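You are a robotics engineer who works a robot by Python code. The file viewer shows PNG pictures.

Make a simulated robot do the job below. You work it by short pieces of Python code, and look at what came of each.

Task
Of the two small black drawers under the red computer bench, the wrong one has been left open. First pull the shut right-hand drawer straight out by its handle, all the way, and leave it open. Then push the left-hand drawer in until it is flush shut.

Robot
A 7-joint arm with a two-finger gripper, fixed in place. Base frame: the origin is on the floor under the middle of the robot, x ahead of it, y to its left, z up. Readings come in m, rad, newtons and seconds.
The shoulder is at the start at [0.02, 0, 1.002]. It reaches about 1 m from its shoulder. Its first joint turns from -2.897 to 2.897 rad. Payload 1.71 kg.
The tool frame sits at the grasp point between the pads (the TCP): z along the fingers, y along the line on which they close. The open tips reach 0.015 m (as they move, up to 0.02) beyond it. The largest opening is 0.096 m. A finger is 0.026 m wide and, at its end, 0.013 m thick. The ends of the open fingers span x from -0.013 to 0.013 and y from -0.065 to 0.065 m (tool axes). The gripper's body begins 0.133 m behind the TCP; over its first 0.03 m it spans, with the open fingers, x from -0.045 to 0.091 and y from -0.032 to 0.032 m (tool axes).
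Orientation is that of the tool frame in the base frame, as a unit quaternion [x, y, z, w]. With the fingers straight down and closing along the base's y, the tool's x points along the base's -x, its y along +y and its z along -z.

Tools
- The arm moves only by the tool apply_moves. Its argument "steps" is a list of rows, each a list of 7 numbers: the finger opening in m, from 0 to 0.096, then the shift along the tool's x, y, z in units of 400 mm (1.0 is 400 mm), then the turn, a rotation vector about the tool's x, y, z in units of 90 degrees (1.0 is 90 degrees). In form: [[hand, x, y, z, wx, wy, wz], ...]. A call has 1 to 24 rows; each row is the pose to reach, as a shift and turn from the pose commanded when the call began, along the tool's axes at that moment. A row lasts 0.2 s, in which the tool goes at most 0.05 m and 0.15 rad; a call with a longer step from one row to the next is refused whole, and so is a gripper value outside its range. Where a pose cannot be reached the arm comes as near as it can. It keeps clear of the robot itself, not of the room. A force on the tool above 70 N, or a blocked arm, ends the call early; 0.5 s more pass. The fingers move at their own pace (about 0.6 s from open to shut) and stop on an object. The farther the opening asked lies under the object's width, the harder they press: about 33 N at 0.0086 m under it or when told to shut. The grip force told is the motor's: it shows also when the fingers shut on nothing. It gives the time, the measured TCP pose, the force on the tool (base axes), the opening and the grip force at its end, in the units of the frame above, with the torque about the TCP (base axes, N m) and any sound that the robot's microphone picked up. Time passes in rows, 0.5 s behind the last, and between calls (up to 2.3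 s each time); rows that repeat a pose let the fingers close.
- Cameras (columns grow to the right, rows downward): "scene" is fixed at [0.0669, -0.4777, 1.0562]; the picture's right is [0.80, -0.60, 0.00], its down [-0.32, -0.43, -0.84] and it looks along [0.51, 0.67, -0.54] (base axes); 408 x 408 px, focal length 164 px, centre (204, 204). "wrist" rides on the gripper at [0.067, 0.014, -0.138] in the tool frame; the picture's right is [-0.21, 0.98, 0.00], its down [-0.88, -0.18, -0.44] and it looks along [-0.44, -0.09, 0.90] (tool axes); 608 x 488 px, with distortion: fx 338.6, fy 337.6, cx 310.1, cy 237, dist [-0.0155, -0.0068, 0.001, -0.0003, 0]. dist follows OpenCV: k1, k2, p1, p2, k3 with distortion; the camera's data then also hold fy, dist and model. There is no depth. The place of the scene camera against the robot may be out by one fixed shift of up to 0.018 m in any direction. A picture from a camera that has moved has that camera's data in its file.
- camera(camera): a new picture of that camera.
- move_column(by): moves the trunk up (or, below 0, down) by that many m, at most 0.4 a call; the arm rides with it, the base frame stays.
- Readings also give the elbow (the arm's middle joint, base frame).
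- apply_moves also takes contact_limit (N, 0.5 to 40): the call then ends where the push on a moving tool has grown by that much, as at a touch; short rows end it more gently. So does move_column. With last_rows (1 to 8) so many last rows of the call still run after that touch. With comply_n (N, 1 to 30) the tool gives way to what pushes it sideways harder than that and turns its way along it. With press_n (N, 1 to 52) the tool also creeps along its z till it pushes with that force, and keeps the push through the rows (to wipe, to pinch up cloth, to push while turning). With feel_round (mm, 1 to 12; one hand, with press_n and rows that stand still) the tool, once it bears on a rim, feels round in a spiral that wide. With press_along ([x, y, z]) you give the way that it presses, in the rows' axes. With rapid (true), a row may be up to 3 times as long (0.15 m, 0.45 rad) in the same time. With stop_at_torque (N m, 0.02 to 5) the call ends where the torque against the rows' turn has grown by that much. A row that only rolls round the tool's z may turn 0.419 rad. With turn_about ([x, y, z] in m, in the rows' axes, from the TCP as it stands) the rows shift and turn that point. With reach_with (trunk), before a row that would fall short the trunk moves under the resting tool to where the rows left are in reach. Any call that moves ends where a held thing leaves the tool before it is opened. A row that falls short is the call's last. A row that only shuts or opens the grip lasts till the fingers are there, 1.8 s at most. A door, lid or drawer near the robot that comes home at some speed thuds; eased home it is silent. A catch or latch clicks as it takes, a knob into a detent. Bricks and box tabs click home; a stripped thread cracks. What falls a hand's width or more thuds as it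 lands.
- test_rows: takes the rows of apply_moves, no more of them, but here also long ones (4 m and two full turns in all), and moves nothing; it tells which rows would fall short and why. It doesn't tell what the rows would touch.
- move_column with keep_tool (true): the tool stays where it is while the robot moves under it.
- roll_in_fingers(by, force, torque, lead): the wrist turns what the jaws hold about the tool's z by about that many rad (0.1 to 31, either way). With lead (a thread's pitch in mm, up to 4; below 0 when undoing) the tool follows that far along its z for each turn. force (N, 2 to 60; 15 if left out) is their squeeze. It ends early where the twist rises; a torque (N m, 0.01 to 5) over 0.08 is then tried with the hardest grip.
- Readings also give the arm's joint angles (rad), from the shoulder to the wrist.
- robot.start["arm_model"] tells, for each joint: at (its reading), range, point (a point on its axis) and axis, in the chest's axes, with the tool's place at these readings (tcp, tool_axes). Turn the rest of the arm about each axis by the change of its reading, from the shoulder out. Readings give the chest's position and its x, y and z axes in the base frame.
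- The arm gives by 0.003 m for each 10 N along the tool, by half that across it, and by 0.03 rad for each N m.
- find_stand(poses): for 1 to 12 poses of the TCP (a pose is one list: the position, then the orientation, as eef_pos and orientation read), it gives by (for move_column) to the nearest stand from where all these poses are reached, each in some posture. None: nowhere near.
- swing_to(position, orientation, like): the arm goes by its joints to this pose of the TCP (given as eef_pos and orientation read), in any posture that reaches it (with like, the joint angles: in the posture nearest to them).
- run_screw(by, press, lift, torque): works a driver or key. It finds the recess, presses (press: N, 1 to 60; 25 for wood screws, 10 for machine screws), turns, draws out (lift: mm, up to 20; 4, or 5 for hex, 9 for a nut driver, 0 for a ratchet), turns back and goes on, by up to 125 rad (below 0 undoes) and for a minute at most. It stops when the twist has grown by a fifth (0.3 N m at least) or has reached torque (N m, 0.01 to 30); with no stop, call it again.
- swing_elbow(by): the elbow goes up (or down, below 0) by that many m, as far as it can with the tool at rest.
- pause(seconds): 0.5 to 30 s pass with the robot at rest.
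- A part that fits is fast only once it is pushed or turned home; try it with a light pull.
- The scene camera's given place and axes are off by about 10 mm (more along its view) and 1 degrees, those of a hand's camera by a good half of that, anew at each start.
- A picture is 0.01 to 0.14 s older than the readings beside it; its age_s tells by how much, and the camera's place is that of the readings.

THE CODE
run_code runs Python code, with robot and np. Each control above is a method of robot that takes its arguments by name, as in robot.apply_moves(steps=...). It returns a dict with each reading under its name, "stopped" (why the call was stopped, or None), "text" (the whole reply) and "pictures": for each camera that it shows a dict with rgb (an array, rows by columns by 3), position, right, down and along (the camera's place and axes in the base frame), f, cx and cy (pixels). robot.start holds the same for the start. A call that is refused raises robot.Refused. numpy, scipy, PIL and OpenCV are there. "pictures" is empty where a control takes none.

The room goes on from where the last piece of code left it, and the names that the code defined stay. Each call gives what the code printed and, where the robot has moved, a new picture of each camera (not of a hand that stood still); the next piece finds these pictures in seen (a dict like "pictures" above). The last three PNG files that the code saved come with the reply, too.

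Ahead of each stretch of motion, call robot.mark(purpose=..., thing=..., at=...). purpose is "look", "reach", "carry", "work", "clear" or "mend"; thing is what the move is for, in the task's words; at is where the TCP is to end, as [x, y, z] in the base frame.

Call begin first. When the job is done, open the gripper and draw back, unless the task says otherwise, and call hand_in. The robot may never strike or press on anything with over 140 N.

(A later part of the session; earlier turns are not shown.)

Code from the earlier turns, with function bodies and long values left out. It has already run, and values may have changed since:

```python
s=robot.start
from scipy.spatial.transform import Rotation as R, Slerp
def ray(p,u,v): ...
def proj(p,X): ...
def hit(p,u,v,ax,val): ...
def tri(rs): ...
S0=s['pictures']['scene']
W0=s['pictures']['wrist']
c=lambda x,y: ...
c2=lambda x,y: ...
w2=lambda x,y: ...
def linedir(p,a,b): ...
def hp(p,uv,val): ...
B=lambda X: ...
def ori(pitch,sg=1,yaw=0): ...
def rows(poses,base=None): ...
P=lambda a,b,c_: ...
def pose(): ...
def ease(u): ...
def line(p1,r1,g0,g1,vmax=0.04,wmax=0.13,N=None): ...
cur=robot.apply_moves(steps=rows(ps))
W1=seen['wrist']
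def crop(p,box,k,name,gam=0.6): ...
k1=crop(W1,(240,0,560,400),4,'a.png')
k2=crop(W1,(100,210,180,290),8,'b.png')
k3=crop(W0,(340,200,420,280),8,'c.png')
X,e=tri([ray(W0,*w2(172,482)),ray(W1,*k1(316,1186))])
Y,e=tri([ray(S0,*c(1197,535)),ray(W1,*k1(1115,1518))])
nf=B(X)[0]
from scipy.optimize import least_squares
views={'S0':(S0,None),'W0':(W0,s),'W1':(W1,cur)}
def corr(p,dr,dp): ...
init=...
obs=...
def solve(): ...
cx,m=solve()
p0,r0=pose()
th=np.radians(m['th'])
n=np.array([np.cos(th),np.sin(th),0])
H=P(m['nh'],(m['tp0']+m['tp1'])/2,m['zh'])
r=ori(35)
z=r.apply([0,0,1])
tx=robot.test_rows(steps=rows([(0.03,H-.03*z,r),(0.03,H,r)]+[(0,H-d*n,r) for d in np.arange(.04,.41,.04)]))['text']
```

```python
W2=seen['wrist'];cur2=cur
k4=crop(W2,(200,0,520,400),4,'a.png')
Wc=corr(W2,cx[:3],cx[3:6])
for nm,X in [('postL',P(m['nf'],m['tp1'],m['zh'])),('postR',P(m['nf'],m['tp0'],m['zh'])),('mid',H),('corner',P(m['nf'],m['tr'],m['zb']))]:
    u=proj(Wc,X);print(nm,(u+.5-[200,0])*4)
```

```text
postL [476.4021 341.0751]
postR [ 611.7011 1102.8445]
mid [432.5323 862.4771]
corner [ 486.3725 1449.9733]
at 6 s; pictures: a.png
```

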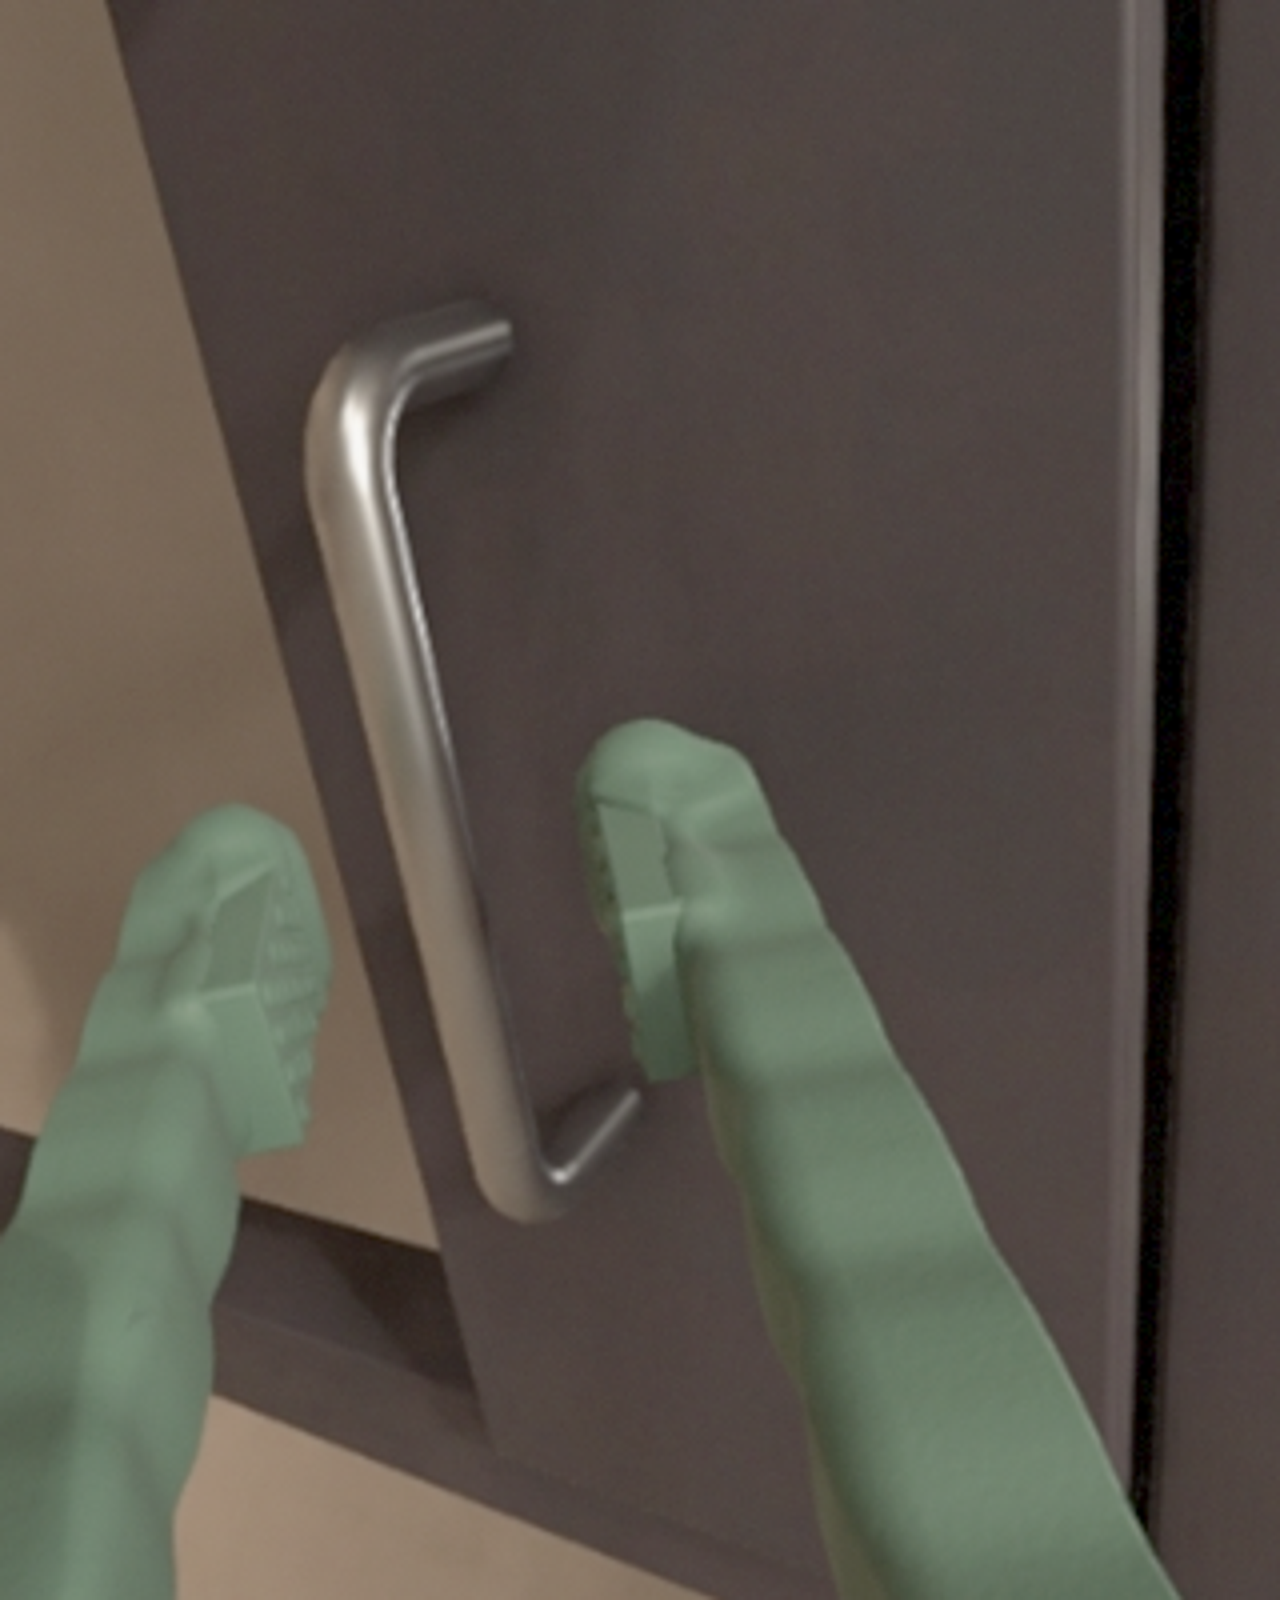

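```python
ps=line(H,r,0.026,0.026,N=4)
cur=robot.apply_moves(steps=rows(ps),contact_limit=6); print(cur['text'])
if cur['stopped'] is None:
    cur=robot.apply_moves(steps=[[0,0,0,0,0,0,0]]); print(cur['text'])
print(B(np.array(cur['eef_pos'])))
```

```text
t: 8.3
eef_pos: [0.7123, -0.0323, 0.5789]
orientation: [0.517, 0.722, 0.374, 0.269]
wrist_force: [-0.1, 0.7, -0.3]
moment: [-0.01, -0.03, 0.02]
finger_gap: 0.026
grasp_force: 0.1
joint angles: [0.995, 1.897, 1.185, 1.656, 0.278, -0.494, -0.45]
elbow: [0.2562, -0.2942, 0.8587]
joints allow a turn about the tool's z of: [3.84, -6.109]
trunk travel left (down, up): [-0.081, 0.304]
chest position: [0.017, 0.0005, 1.0025]
chest axes: [[0.9999, -0.0001, -0.0166], [0.0001, 1.0, 0.0], [0.0166, 0.0, 0.9999]]
t: 8.8
eef_pos: [0.7122, -0.0328, 0.5789]
orientation: [0.519, 0.72, 0.374, 0.268]
wrist_force: [-3.1, -1.5, 0.3]
mean force: [-0.78, -0.56, -0.52]
moment: [0.05, 0.08, -0.03]
finger_gap: 0.0088
grasp_force: 33.4
joint angles: [0.995, 1.897, 1.185, 1.656, 0.281, -0.494, -0.449]
elbow: [0.2557, -0.2961, 0.8598]
joints allow a turn about the tool's z of: [3.84, -6.109]
trunk travel left (down, up): [-0.081, 0.304]
chest position: [0.0171, 0.0004, 1.0025]
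chest axes: [[0.9999, 0.0, -0.0166], [0.0, 1.0, 0.0001], [0.0166, -0.0001, 0.9999]]
[ 0.6641 -0.2593  0.5789]
at 9 s; pictures: scene, wrist
```

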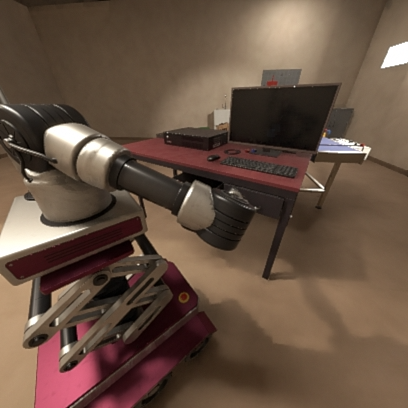

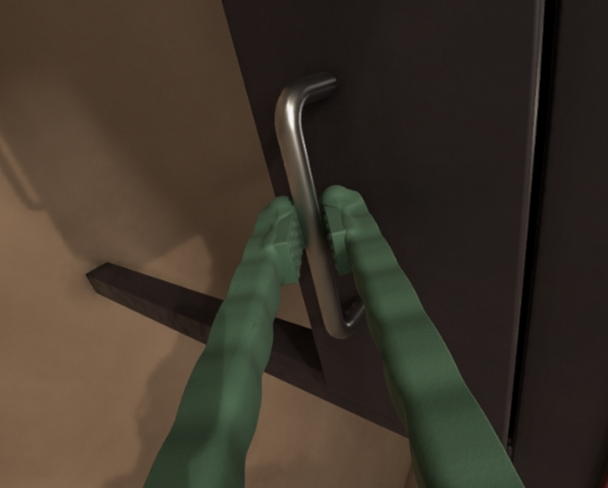

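```python
G0=pose();W3=seen['wrist']
robot.mark(purpose='work',thing='right-hand drawer',at=(G0[0]-0.16*n).tolist())
ps=line(G0[0]-0.16*n,G0[1],0,0,N=12)
cur=robot.apply_moves(steps=rows(ps),comply_n=10); print(cur['text'])
print(B(np.array(cur['eef_pos'])),B(np.array(cur['wrist_force'])))
```

```text
t: 11.5
eef_pos: [0.5616, -0.0824, 0.5795]
orientation: [0.518, 0.72, 0.375, 0.269]
wrist_force: [1.2, 2.4, -0.3]
moment: [0.16, -0.01, -0.1]
finger_gap: 0.0088
grasp_force: 33.3
joint angles: [1.4, 1.901, 1.009, 2.054, 0.091, -0.55, -0.44]
elbow: [0.1156, -0.3631, 0.853]
joints allow a turn about the tool's z of: [3.84, -5.76]
trunk travel left (down, up): [-0.081, 0.304]
chest position: [0.0171, 0.0006, 1.0025]
chest axes: [[0.9999, 0.0, -0.0167], [0.0, 1.0, -0.0001], [0.0167, 0.0001, 0.9999]]
[ 0.5056 -0.2581  0.5795] [ 1.9059  1.8888 -0.3   ]
at 12 s; pictures: scene, wrist
```

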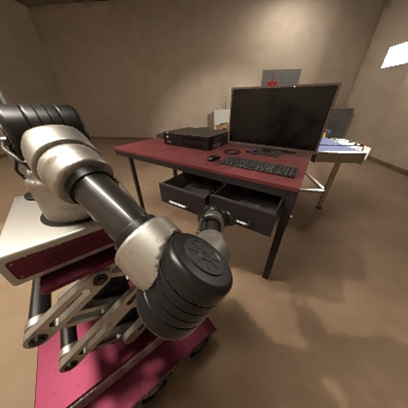

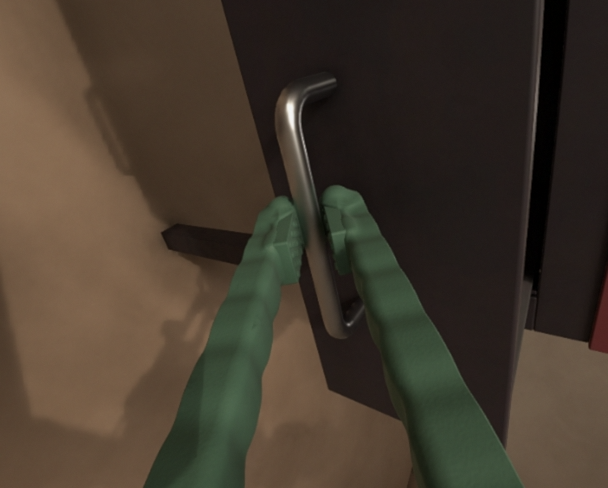

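```python
p0,r0=pose()
ps=[(0,p0-d*n,r0) for d in np.arange(.01,.2001,.01)]
tx=robot.test_rows(steps=rows(ps))['text'];print(tx)
if 'every row' in tx:
    robot.mark(purpose='work',thing='right-hand drawer',at=(p0-0.12*n).tolist())
    cur=robot.apply_moves(steps=rows(ps),comply_n=10,contact_limit=14); print(cur['text'])
print(B(np.array(cur['eef_pos'])),B(np.array(cur['wrist_force'])))
```

```text
every row is in reach
t: 19.3
eef_pos: [0.4015, -0.1372, 0.5792]
orientation: [0.518, 0.72, 0.375, 0.269]
wrist_force: [4.4, 2.2, 0.5]
moment: [0.01, 0.0, -0.04]
finger_gap: 0.0088
grasp_force: 33.1
joint angles: [1.852, 1.806, 0.761, 2.29, -0.113, -0.389, -0.473]
elbow: [-0.0635, -0.3774, 0.8828]
joints allow a turn about the tool's z of: [4.363, -4.887]
trunk travel left (down, up): [-0.082, 0.303]
chest position: [0.017, 0.0006, 1.0024]
chest axes: [[0.9999, 0.0, -0.0166], [0.0, 1.0, -0.0001], [0.0166, 0.0001, 0.9999]]
stopped in row 19: the force on the tool changed by as much as was asked; the commanded pose now lies on the row's line, as far along as the tool got
[ 0.3363 -0.2586  0.5792] [4.873  0.6737 0.5   ]
at 19 s; pictures: scene, wrist
```

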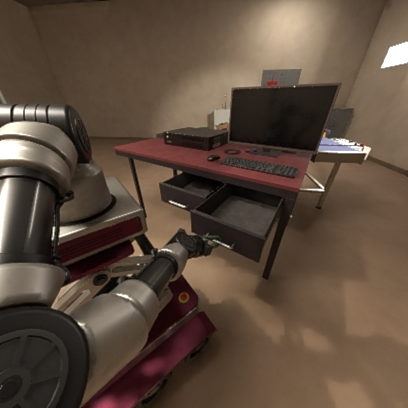

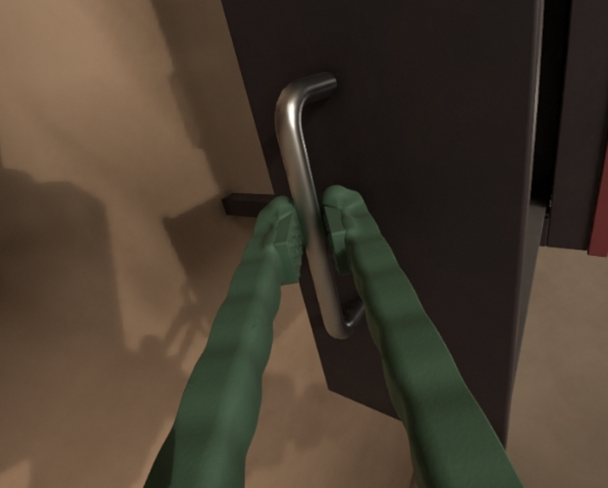

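```python
S4=seen['scene'];W4=seen['wrist']
k5=crop(S4,(140,140,320,290),8,'a.png')
Sc=corr(S0,cx[6:9],cx[9:12])
print('table back',B(hit(Sc,*c(340,228),2,m['z1'])),B(hit(Sc,*c(1270,315),2,m['z1'])))
print('L handle',[B(hp(Sc,uv,m['nL']-.032)) for uv in (c2(183,460),c2(372,522))])
AM=s['arm_model']
def fk(q,st=None):
    st=st or cur
    pts=[np.array(p) for p in AM['point']]+[np.array(AM['tcp'])];ax=[np.array(a) for a in AM['axis']]
    for i in range(7):
        Q=R.from_rotvec(ax[i]*(q[i]-AM['at'][i]))
        for j in range(i+1,8):
            pts[j]=pts[i]+Q.apply(pts[j]-pts[i])
            if j<7: ax[j]=Q.apply(ax[j])
    return np.array(pts)@np.array(st['chest axes'])+st['chest position']
print(fk(cur['joint angles']))
```

```text
table back [1.2172 1.0329 0.7255] [ 1.438  -0.4644  0.7255]
L handle [array([0.4652, 0.1531, 0.5766]), array([0.4652, 0.0103, 0.584 ])]
[[ 0.0204  0.0006  0.8334]
 [ 0.0204  0.0006  1.0028]
 [-0.0122 -0.1123  0.9747]
 [-0.0609 -0.3766  0.882 ]
 [ 0.0262 -0.3403  0.8167]
 [ 0.1894 -0.2041  0.7303]
 [ 0.2444 -0.1858  0.6911]
 [ 0.3913 -0.1368  0.5863]]
at 19 s; pictures: a.png
```

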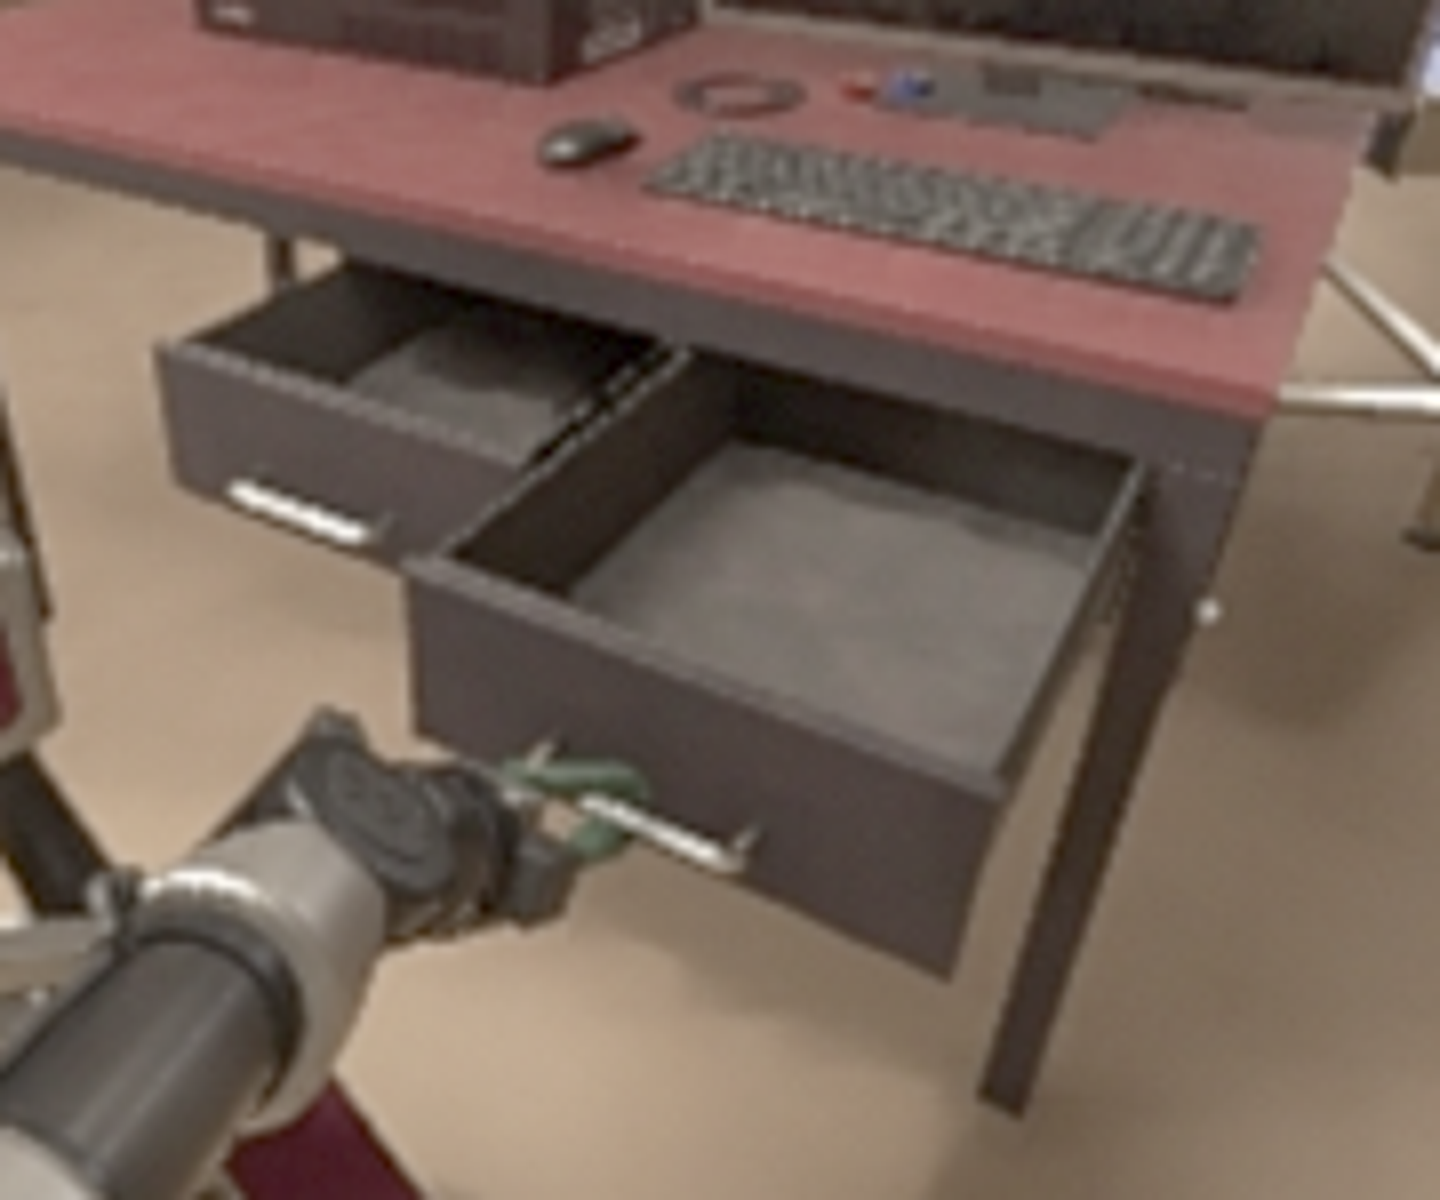

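```python
print('back wall',B(hit(Sc,*k5(735,440),2,.54)),'front tl',B(hit(Sc,*k5(402,565),2,m['zt'])),'tr',B(hit(Sc,*k5(995,800),2,m['zt'])),'L tl',B(hit(Sc,*k5(153,345),2,m['zt'])),B(hit(Sc,*k5(500,478),2,m['zt'])))
from scipy.interpolate import PchipInterpolator,CubicSpline
def spline(wp,N):
    wp=np.array(wp,float) # n,t,z,pitch,yaw,gap
    u=np.r_[0,np.cumsum(np.linalg.norm(np.diff(wp[:,:3],axis=0),axis=1))];u/=u[-1]
    f=PchipInterpolator(u,wp)
    return [(w[5],P(*w[:3]),ori(w[3],1,w[4])) for w in f([ease(i/N) for i in range(1,N+1)])]
b=B(pose()[0])
def trans(pit,yaw):
    return spline([[*b,35,0,.026],[b[0]-.024,b[1],b[2]+.019,37,0,.026],[.305,-.24,.67,(35+pit)/2+3,yaw*.2,.026],[.35,-.16,.715,pit,yaw*.6,.013],[.41,-.03,.71,pit,yaw,0],[.44,.075,.64,pit,yaw,0]],20)
for pit in (45,50,55,60):
    for yaw in (0,15,30):
        print(pit,yaw,robot.test_rows(steps=rows(trans(pit,yaw)+[(0,P(a,.075,.635),ori(pit,1,yaw)) for a in (.5,.56,.62,.69)]))['text'])
```

```text
back wall [ 0.7992 -0.0989  0.54  ] front tl [ 0.369  -0.0871  0.6566] tr [ 0.3663 -0.4226  0.6566] L tl [0.4998 0.2534 0.6566] [ 0.479  -0.0796  0.6566]
45 0 would fall short: row 7, 8, 9, 10, 11, 12, 13, 14, 15, 16, 17, 18, 19, 20, 21, 22, 23 (row 7: joint 4 at its end (1 is at the shoulder); short by 0.016 m and 0.017 rad; another posture of the arm reaches the last pose; with reach_with the robot looks for a place from which the rows are in reach)
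45 15 would fall short: row 8, 9, 10, 11, 12, 13, 14, 15, 16, 17, 18, 19, 20, 21, 22 (row 8: joint 4 at its end (1 is at the shoulder); short by 0.04 m and 0.035 rad; another posture of the arm reaches the last pose; with reach_with the robot looks for a place from which the rows are in reach)
45 30 would fall short: row 9, 10, 11, 12, 13, 14, 15, 16, 17, 18, 19, 20 (row 9: joint 4 at its end (1 is at the shoulder); short by 0.042 m and 0.07 rad; another posture of the arm reaches the last pose; with reach_with the robot looks for a place from which the rows are in reach)
50 0 would fall short: row 7, 8, 9, 10, 11, 12, 13, 14, 15, 16, 17, 18, 19, 20, 21, 22, 23 (row 7: joint 4 at its end (1 is at the shoulder); short by 0.018 m and 0.017 rad; another posture of the arm reaches the last pose; with reach_with the robot looks for a place from which the rows are in reach)
50 15 would fall short: row 7, 8, 9, 10, 11, 12, 13, 14, 15, 16, 17, 18, 19, 20, 21, 22 (row 7: joint 4 at its end (1 is at the shoulder); short by 0.005 m and 0.0 rad; another posture of the arm reaches the last pose; with reach_with the robot looks for a place from which the rows are in reach)
50 30 would fall short: row 8, 9, 10, 11, 12, 13, 14, 15, 16, 17, 18, 19 (row 8: joint 4 at its end (1 is at the shoulder); short by 0.011 m and 0.017 rad; another posture of the arm reaches the last pose; with reach_with the robot looks for a place from which the rows are in reach)
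55 0 would fall short: row 7, 8, 9, 10, 11, 12, 13, 14, 15, 16, 17, 18, 19, 20, 21, 22 (row 7: joint 4 at its end (1 is at the shoulder); short by 0.019 m and 0.035 rad; another posture of the arm reaches the last pose; with reach_with the robot looks for a place from which the rows are in reach)
55 15 would fall short: row 7, 8, 9, 10, 11, 12, 13, 14, 15, 16, 17, 18, 19, 20, 21 (row 7: joint 4 at its end (1 is at the shoulder); short by 0.005 m and 0.017 rad; another posture of the arm reaches the last pose; with reach_with the robot looks for a place from which the rows are in reach)
55 30 would fall short: row 8, 9, 10, 11, 12, 13, 14, 15, 16, 17, 18 (row 8: joint 4 at its end (1 is at the shoulder); short by 0.009 m and 0.017 rad; another posture of the arm reaches the last pose; with reach_with the robot looks for a place from which the rows are in reach)
60 0 would fall short: row 7, 8, 9, 10, 11, 12, 13, 14, 15, 16, 17, 18, 19, 20, 21, 22 (row 7: joint 4 at its end (1 is at the shoulder); short by 0.018 m and 0.052 rad; another posture of the arm reaches the last pose; with reach_with the robot looks for a place from which the rows are in reach)
60 15 would fall short: row 8, 9, 10, 11, 12, 13, 14, 15, 16, 17, 18, 19, 20, 21 (row 8: joint 4 at its end (1 is at the shoulder); short by 0.04 m and 0.07 rad; another posture of the arm reaches the last pose; with reach_with the robot looks for a place from which the rows are in reach)
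60 30 would fall short: row 10 (row 10: joint 4 at its end (1 is at the shoulder); short by 0.038 m and 0.07 rad; another posture of the arm reaches the last pose; with reach_with the robot looks for a place from which the rows are in reach)
at 19 s; pictures: scene, wrist
```

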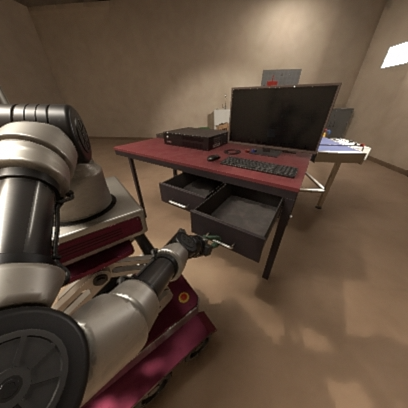

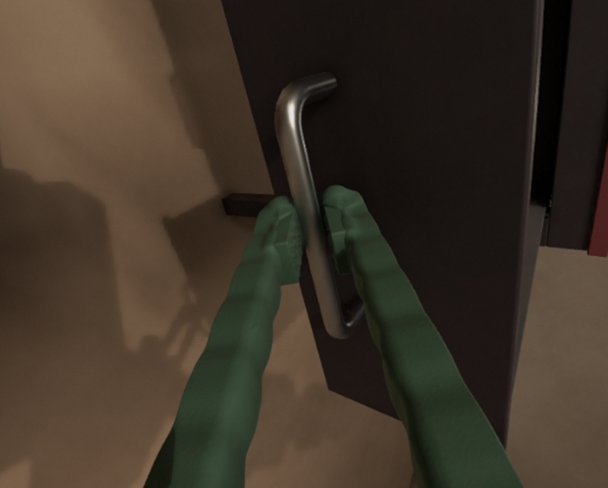

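```python
for q4 in (2.29,2.4,2.5,2.565):
    q=list(cur['joint angles']);q[3]=q4;F=fk(q);print(q4,np.linalg.norm(F[5]-F[1]))
sh=np.array([.02,0,1.003])
wd=lambda ps:np.array([np.linalg.norm(p-0.257*r.apply([0,0,1])-sh) for g,p,r in ps])
def trans(pit,yaw,pm):
    return spline([[*b,35,0,.026],[b[0]-.025,b[1],b[2]+.02,39,0,.026],[.318,-.255,.665,(39+pm)/2+3,yaw*.15,.026],[.37,-.22,.712,pm,yaw*.4,.013],[.435,-.08,.71,pm,yaw*.8,0],[.45,.02,.68,(pit+pm)/2,yaw,0],[.455,.08,.638,pit,yaw,0]],20)
for pit in (50,55,60):
    for yaw in (0,15,25):
        ps=trans(pit,yaw,66)
        print(pit,yaw,wd(ps).min().round(3),wd(ps).argmin(),wd(ps)[-1].round(3),robot.test_rows(steps=rows(ps+[(0,P(a,.08,.635),ori(pit,1,yaw)) for a in (.5,.56,.62,.69)]))['text'])
```

```text
2.29 0.380446251372309
2.4 0.3453018147103029
2.5 0.31259055102321043
2.565 0.29100249024874203
50 0 0.314 14 0.33 every row is in reach
50 15 0.318 15 0.327 every row is in reach
50 25 0.326 15 0.332 every row is in reach
55 0 0.317 5 0.339 every row is in reach
55 15 0.322 5 0.335 every row is in reach
55 25 0.326 5 0.34 every row is in reach
60 0 0.317 5 0.35 every row is in reach
60 15 0.322 5 0.347 every row is in reach
60 25 0.326 5 0.351 every row is in reach
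at 19 s; pictures: scene, wrist
```

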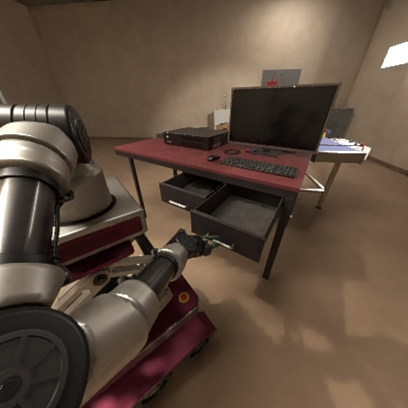

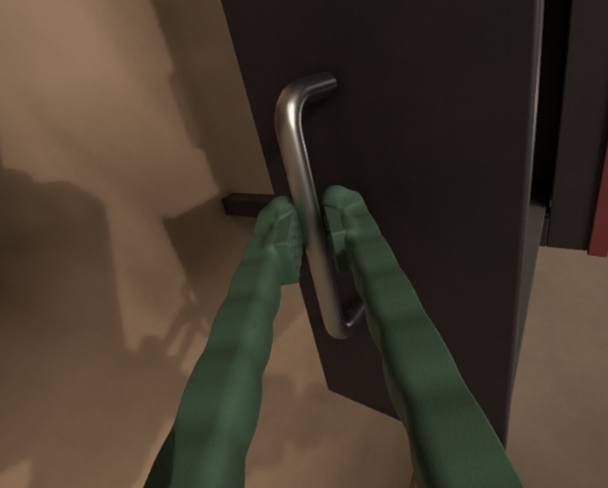

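```python
p0,r0=pose(); z=r0.apply([0,0,1])
pc=p0-0.034*z
bc=B(pc)
wp=[[*bc,35,0,.026],[.316,-.258,.665,55,0,.026],[.37,-.225,.715,66,3,.013],[.437,-.08,.712,66,8,0],[.45,.02,.682,61,10,0],[.455,.08,.64,55,10,0]]
ps=spline(wp,22)
st=[(np.linalg.norm(a[1]-b_[1]),(a[2].inv()*b_[2]).magnitude()) for a,b_ in zip(ps,ps[1:])];print(np.max(st,0),wd(ps).min())
def boxd(X,lo,hi): return np.linalg.norm(np.maximum(0,np.maximum(np.array(lo)-X,X-np.array(hi))))
boxes={'R':([.368,-.425,.53],[.72,-.087,.657]),'Rh':([.331,-.325,.574],[.37,-.193,.585]),'L':([.49,-.087,.53],[.72,.25,.657]),'Lh':([.455,.01,.574],[.5,.15,.585])}
cl={k:min(boxd(B(p+r.apply([x,y*(g/2+.015),zz])),*bx) for g,p,r in ps for x in(-.013,.013) for y in(-1,0,1) for zz in(.018,-.03,-.08)) for k,bx in boxes.items()};print(cl)
tx=robot.test_rows(steps=rows([(.026,pc,r0)]+ps))['text'];print(tx)
if 'every row' in tx and np.max(st,0)[0]<.049 and np.max(st,0)[1]<.148 and min(cl.values())>.007:
    robot.mark(purpose='clear',thing='handle of the right-hand drawer',at=pc.tolist())
    cur=robot.apply_moves(steps=[[.026,0,0,0,0,0,0]]+rows(line(pc,r0,.026,.026,N=3)));print(cur['text'])
    if cur['stopped'] is None and cur['finger_gap']>.02:
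        robot.mark(purpose='reach',thing='left-hand drawer',at=ps[-1][1].tolist())
        cur=robot.apply_moves(steps=rows(ps));print(cur['text'])
print(B(pose()[0]))
```

```text
[0.0376 0.0939] 0.3192715527578104
{'R': np.float64(0.020593038561893942), 'Rh': np.float64(0.009936245075444139), 'L': np.float64(0.010474439042310657), 'Lh': np.float64(0.03165161665753258)}
every row is in reach
t: 21.1
eef_pos: [0.3731, -0.1458, 0.5987]
orientation: [0.519, 0.72, 0.374, 0.269]
wrist_force: [-0.3, -0.1, 0.6]
moment: [0.04, 0.03, 0.02]
finger_gap: 0.0255
grasp_force: 0.0
joint angles: [1.922, 1.738, 0.745, 2.354, -0.12, -0.36, -0.469]
elbow: [-0.0883, -0.3772, 0.9076]
joints allow a turn about the tool's z of: [4.538, -4.712]
trunk travel left (down, up): [-0.082, 0.303]
chest position: [0.0168, 0.0004, 1.0024]
chest axes: [[0.9999, 0.0, -0.0164], [0.0, 1.0, 0.0001], [0.0164, -0.0001, 0.9999]]
t: 25.7
eef_pos: [0.4043, 0.2209, 0.6413]
orientation: [0.486, 0.82, 0.26, 0.152]
wrist_force: [0.0, 0.2, -0.4]
moment: [0.03, 0.0, 0.01]
finger_gap: 0.0
grasp_force: 31.1
joint angles: [0.372, 1.501, 0.958, 2.48, 0.457, -1.3, 0.339]
elbow: [0.4054, -0.1176, 1.0109]
joints allow a turn about the tool's z of: [3.316, -6.109]
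trunk travel left (down, up): [-0.082, 0.303]
chest position: [0.0172, 0.0014, 1.0035]
chest axes: [[0.9999, 0.0, -0.0167], [0.0, 1.0, -0.0001], [0.0167, 0.0001, 0.9999]]
[0.4538 0.0797 0.6413]
at 26 s; pictures: scene, wrist
```

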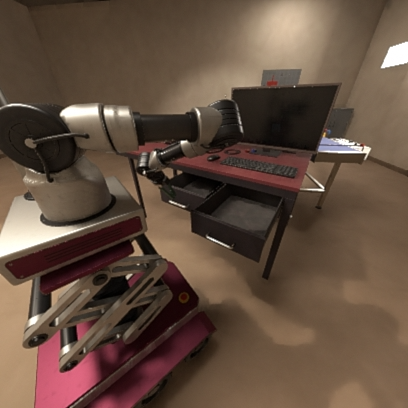

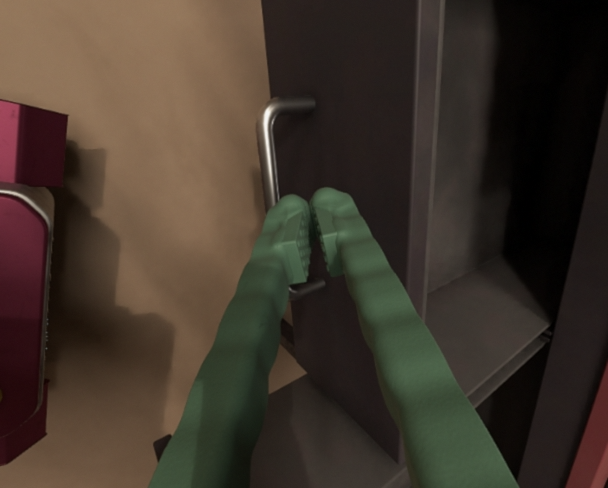

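```python
W5=seen['wrist'];S5=seen['scene'];Wc=corr(W5,cx[:3],cx[3:6])
k6=crop(W5,(240,0,608,488),3,'a.png')
print('top',B(hit(Wc,419,0,2,m['zt'])),B(hit(Wc,408,290,2,m['zt'])))
print('bot',B(hit(Wc,261,0,2,m['zb'])),B(hit(Wc,281,343,2,m['zb'])))
print('posts',B(hit(Wc,312,104,2,m['zh'])),B(hit(Wc,322,285,2,m['zh'])),'bar',B(hit(Wc,268,170,2,m['zh'])))
crop(S5,(140,140,320,290),8,'b.png')
```

```text
top [0.5042 0.172  0.6566] [0.5054 0.0394 0.6566]
bot [0.501  0.203  0.5308] [ 0.4888 -0.0639  0.5308]
posts [0.5029 0.1362 0.5799] [0.5031 0.0112 0.5799] bar [0.4686 0.1009 0.5799]
at 26 s; pictures: a.png, b.png
```

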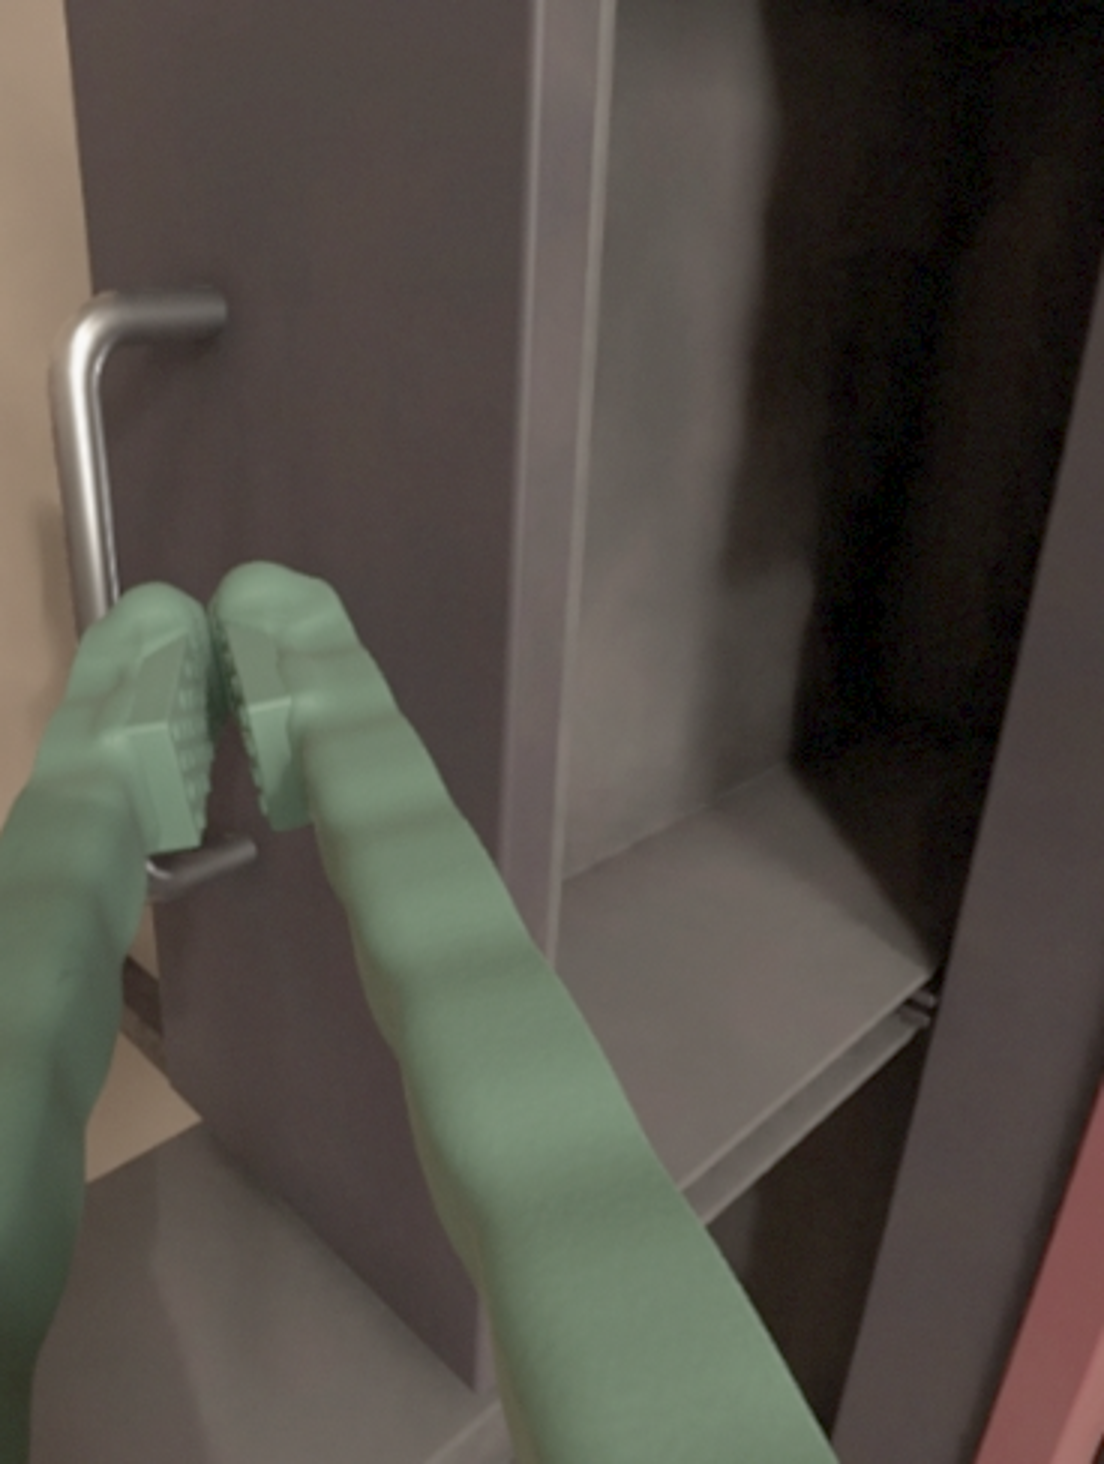

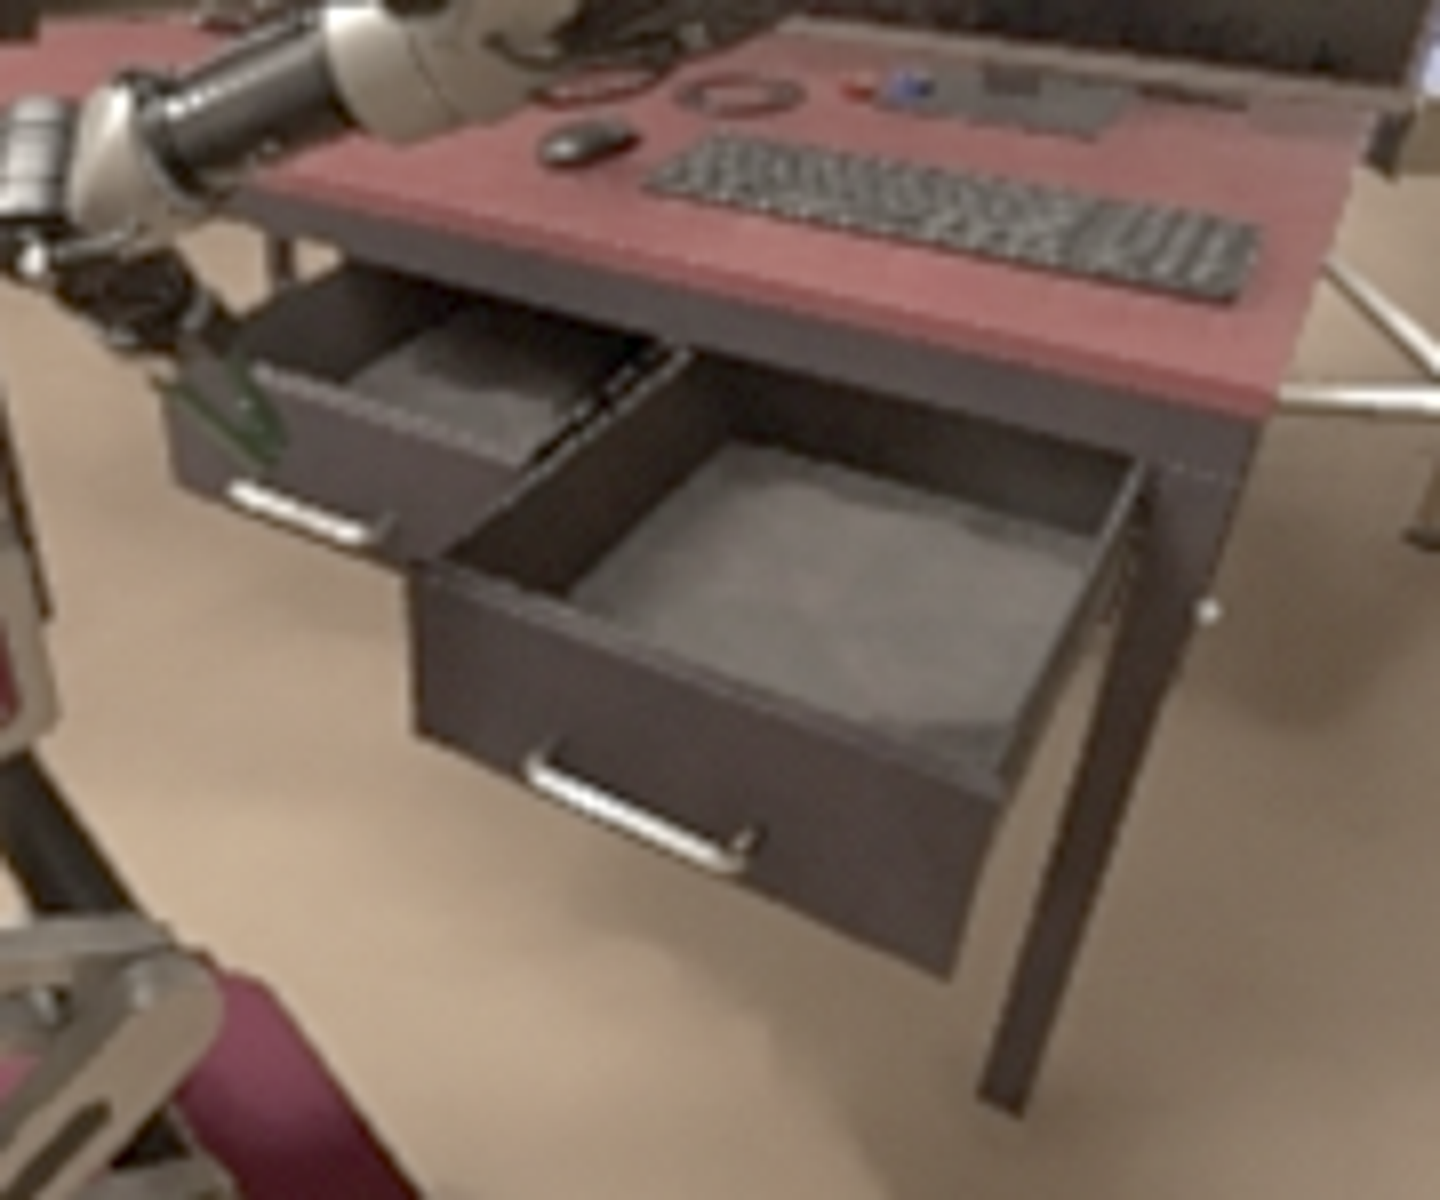

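```python
b=B(pose()[0])
ns=b[0]+np.cumsum([.005,.008,.009,.008,.008,.009,.012,.015,.017,.018,.018,.018,.017,.015,.012,.008,.005])
ps=[]
for a in ns:
    u=min(1,(a-b[0])/.028)
    ps.append((0,P(a,b[1]+(.076-b[1])*u,b[2]+(.633-b[2])*u),ori(55-6*u,1,10-4*u)))
print(ns[-1])
tx=robot.test_rows(steps=rows(ps+[(0,P(.71,.076,.633),ps[-1][2])]))['text'];print(tx)
if 'every row' in tx:
    robot.mark(purpose='work',thing='left-hand drawer',at=P(.681,.076,.633).tolist())
    cur=robot.apply_moves(steps=rows(ps));print(cur['text'])
    if cur['stopped'] is None and np.linalg.norm(cur['wrist_force'])<15:
        p0,r0=pose()
        cur=robot.apply_moves(steps=rows([(0,p0+d*n,r0) for d in np.arange(.004,.0521,.004)]),contact_limit=14);print(cur['text'])
print(B(pose()[0]),B(np.array(cur['wrist_force'])))
```

```text
0.6557717307878494
every row is in reach
t: 29.4
eef_pos: [0.597, 0.2821, 0.6331]
orientation: [0.505, 0.789, 0.294, 0.19]
wrist_force: [-1.0, 0.1, -1.3]
moment: [-0.01, 0.04, -0.01]
finger_gap: 0.0
grasp_force: 31.1
joint angles: [0.265, 1.492, 1.007, 1.913, 0.56, -0.955, 0.169]
elbow: [0.4179, -0.0756, 1.0171]
joints allow a turn about the tool's z of: [3.491, -6.283]
trunk travel left (down, up): [-0.082, 0.303]
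chest position: [0.0179, 0.0002, 1.0055]
chest axes: [[0.9999, 0.0, -0.0168], [0.0, 1.0, -0.0001], [0.0168, 0.0001, 0.9999]]
t: 31.7
eef_pos: [0.6216, 0.2892, 0.6343]
orientation: [0.504, 0.788, 0.296, 0.192]
wrist_force: [-3.7, -0.7, -0.2]
moment: [-0.01, -0.05, 0.01]
finger_gap: 0.0
grasp_force: 31.1
joint angles: [0.236, 1.482, 0.998, 1.833, 0.597, -0.897, 0.141]
elbow: [0.4166, -0.0627, 1.0197]
joints allow a turn about the tool's z of: [3.491, -6.283]
trunk travel left (down, up): [-0.086, 0.3]
chest position: [0.0177, 0.0001, 1.0055]
chest axes: [[0.9999, 0.0, -0.0166], [0.0, 1.0, 0.0], [0.0166, 0.0, 0.9999]]
heard: thud
stopped in row 9: the force on the tool changed by as much as was asked; the commanded pose now lies on the row's line, as far along as the tool got
[0.6815 0.0747 0.6343] [-3.7292  0.5228 -0.2   ]
at 32 s; pictures: scene, wrist
```

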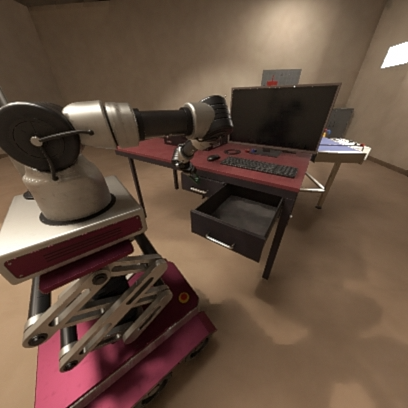

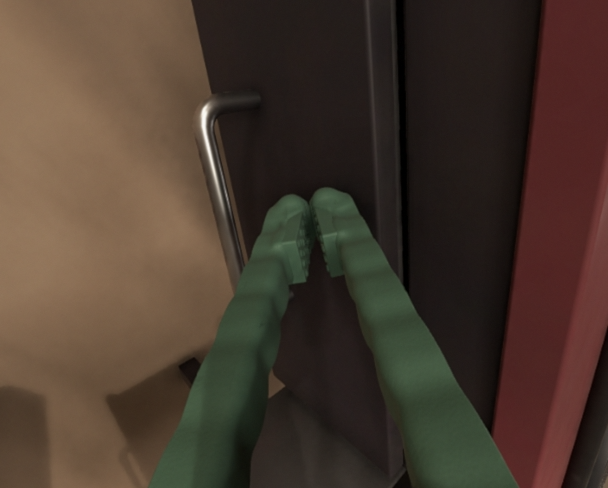

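```python
W6=seen['wrist'];Wc=corr(W6,cx[:3],cx[3:6])
print('top',B(hit(Wc,364,0,2,m['zt'])),'bot',B(hit(Wc,191,0,2,m['zb'])),'bar',B(hit(Wc,216,180,2,m['zh'])),m['nf'],m['nh'])
p0,r0=pose()
pe=P(.57,.085,.735)
ps=line(pe,r0,0,0,N=8)
ps=[(0 if i<3 else .096,p,r) for i,(g,p,r) in enumerate(ps)]
tx=robot.test_rows(steps=rows(ps))['text'];print(tx)
if 'every row' in tx and abs(B(hit(Wc,216,180,2,m['zh']))[0]-m['nh'])<.006:
    robot.mark(purpose='clear',thing='left-hand drawer',at=pe.tolist())
    cur=robot.apply_moves(steps=rows(ps));print(cur['text'])
```

```text
top [0.7014 0.1624 0.6566] bot [0.6995 0.1939 0.5308] bar [0.6683 0.0997 0.5799] 0.6985222233447705 0.6663203122477347
every row is in reach
t: 33.7
eef_pos: [0.5117, 0.2649, 0.7355]
orientation: [0.503, 0.789, 0.297, 0.19]
wrist_force: [-0.7, -0.7, -0.4]
moment: [-0.02, -0.02, 0.02]
finger_gap: 0.0953
grasp_force: 0.0
joint angles: [0.33, 1.278, 1.119, 2.281, 0.675, -1.127, 0.3]
elbow: [0.4039, -0.092, 1.1068]
joints allow a turn about the tool's z of: [3.491, -6.283]
trunk travel left (down, up): [-0.086, 0.3]
chest position: [0.017, -0.0004, 1.0061]
chest axes: [[0.9999, 0.0, -0.0166], [0.0, 1.0, 0.0], [0.0166, 0.0, 0.9999]]
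at 34 s; pictures: scene, wrist
```

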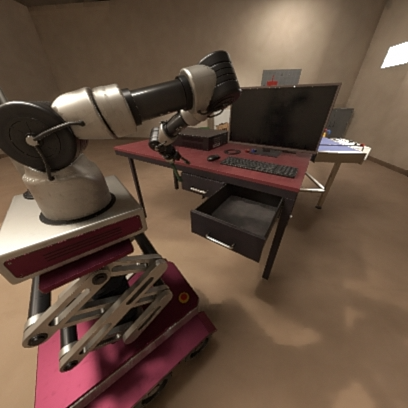

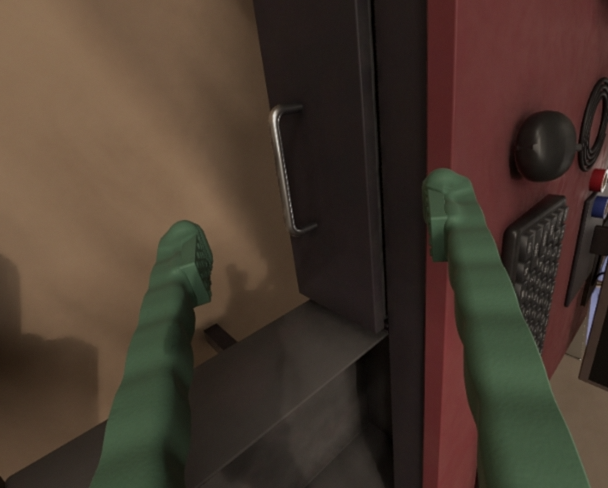

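```python
W7=seen['wrist'];Wc=corr(W7,cx[:3],cx[3:6])
print('bot',B(hit(Wc,253,0,2,m['zb'])),B(hit(Wc,300,293,2,m['zb'])),'top',B(hit(Wc,375,332,2,m['zt'])),'bar',B(hit(Wc,282,175,2,m['zh'])))
crop(seen['scene'],(140,140,320,290),8,'a.png');crop(W7,(230,0,470,380),4,'b.png')
```

```text
bot [0.6994 0.237  0.5308] [ 0.7021 -0.0908  0.5308] top [ 0.7009 -0.088   0.6566] bar [0.668  0.0786 0.5799]
at 34 s; pictures: a.png, b.png
```

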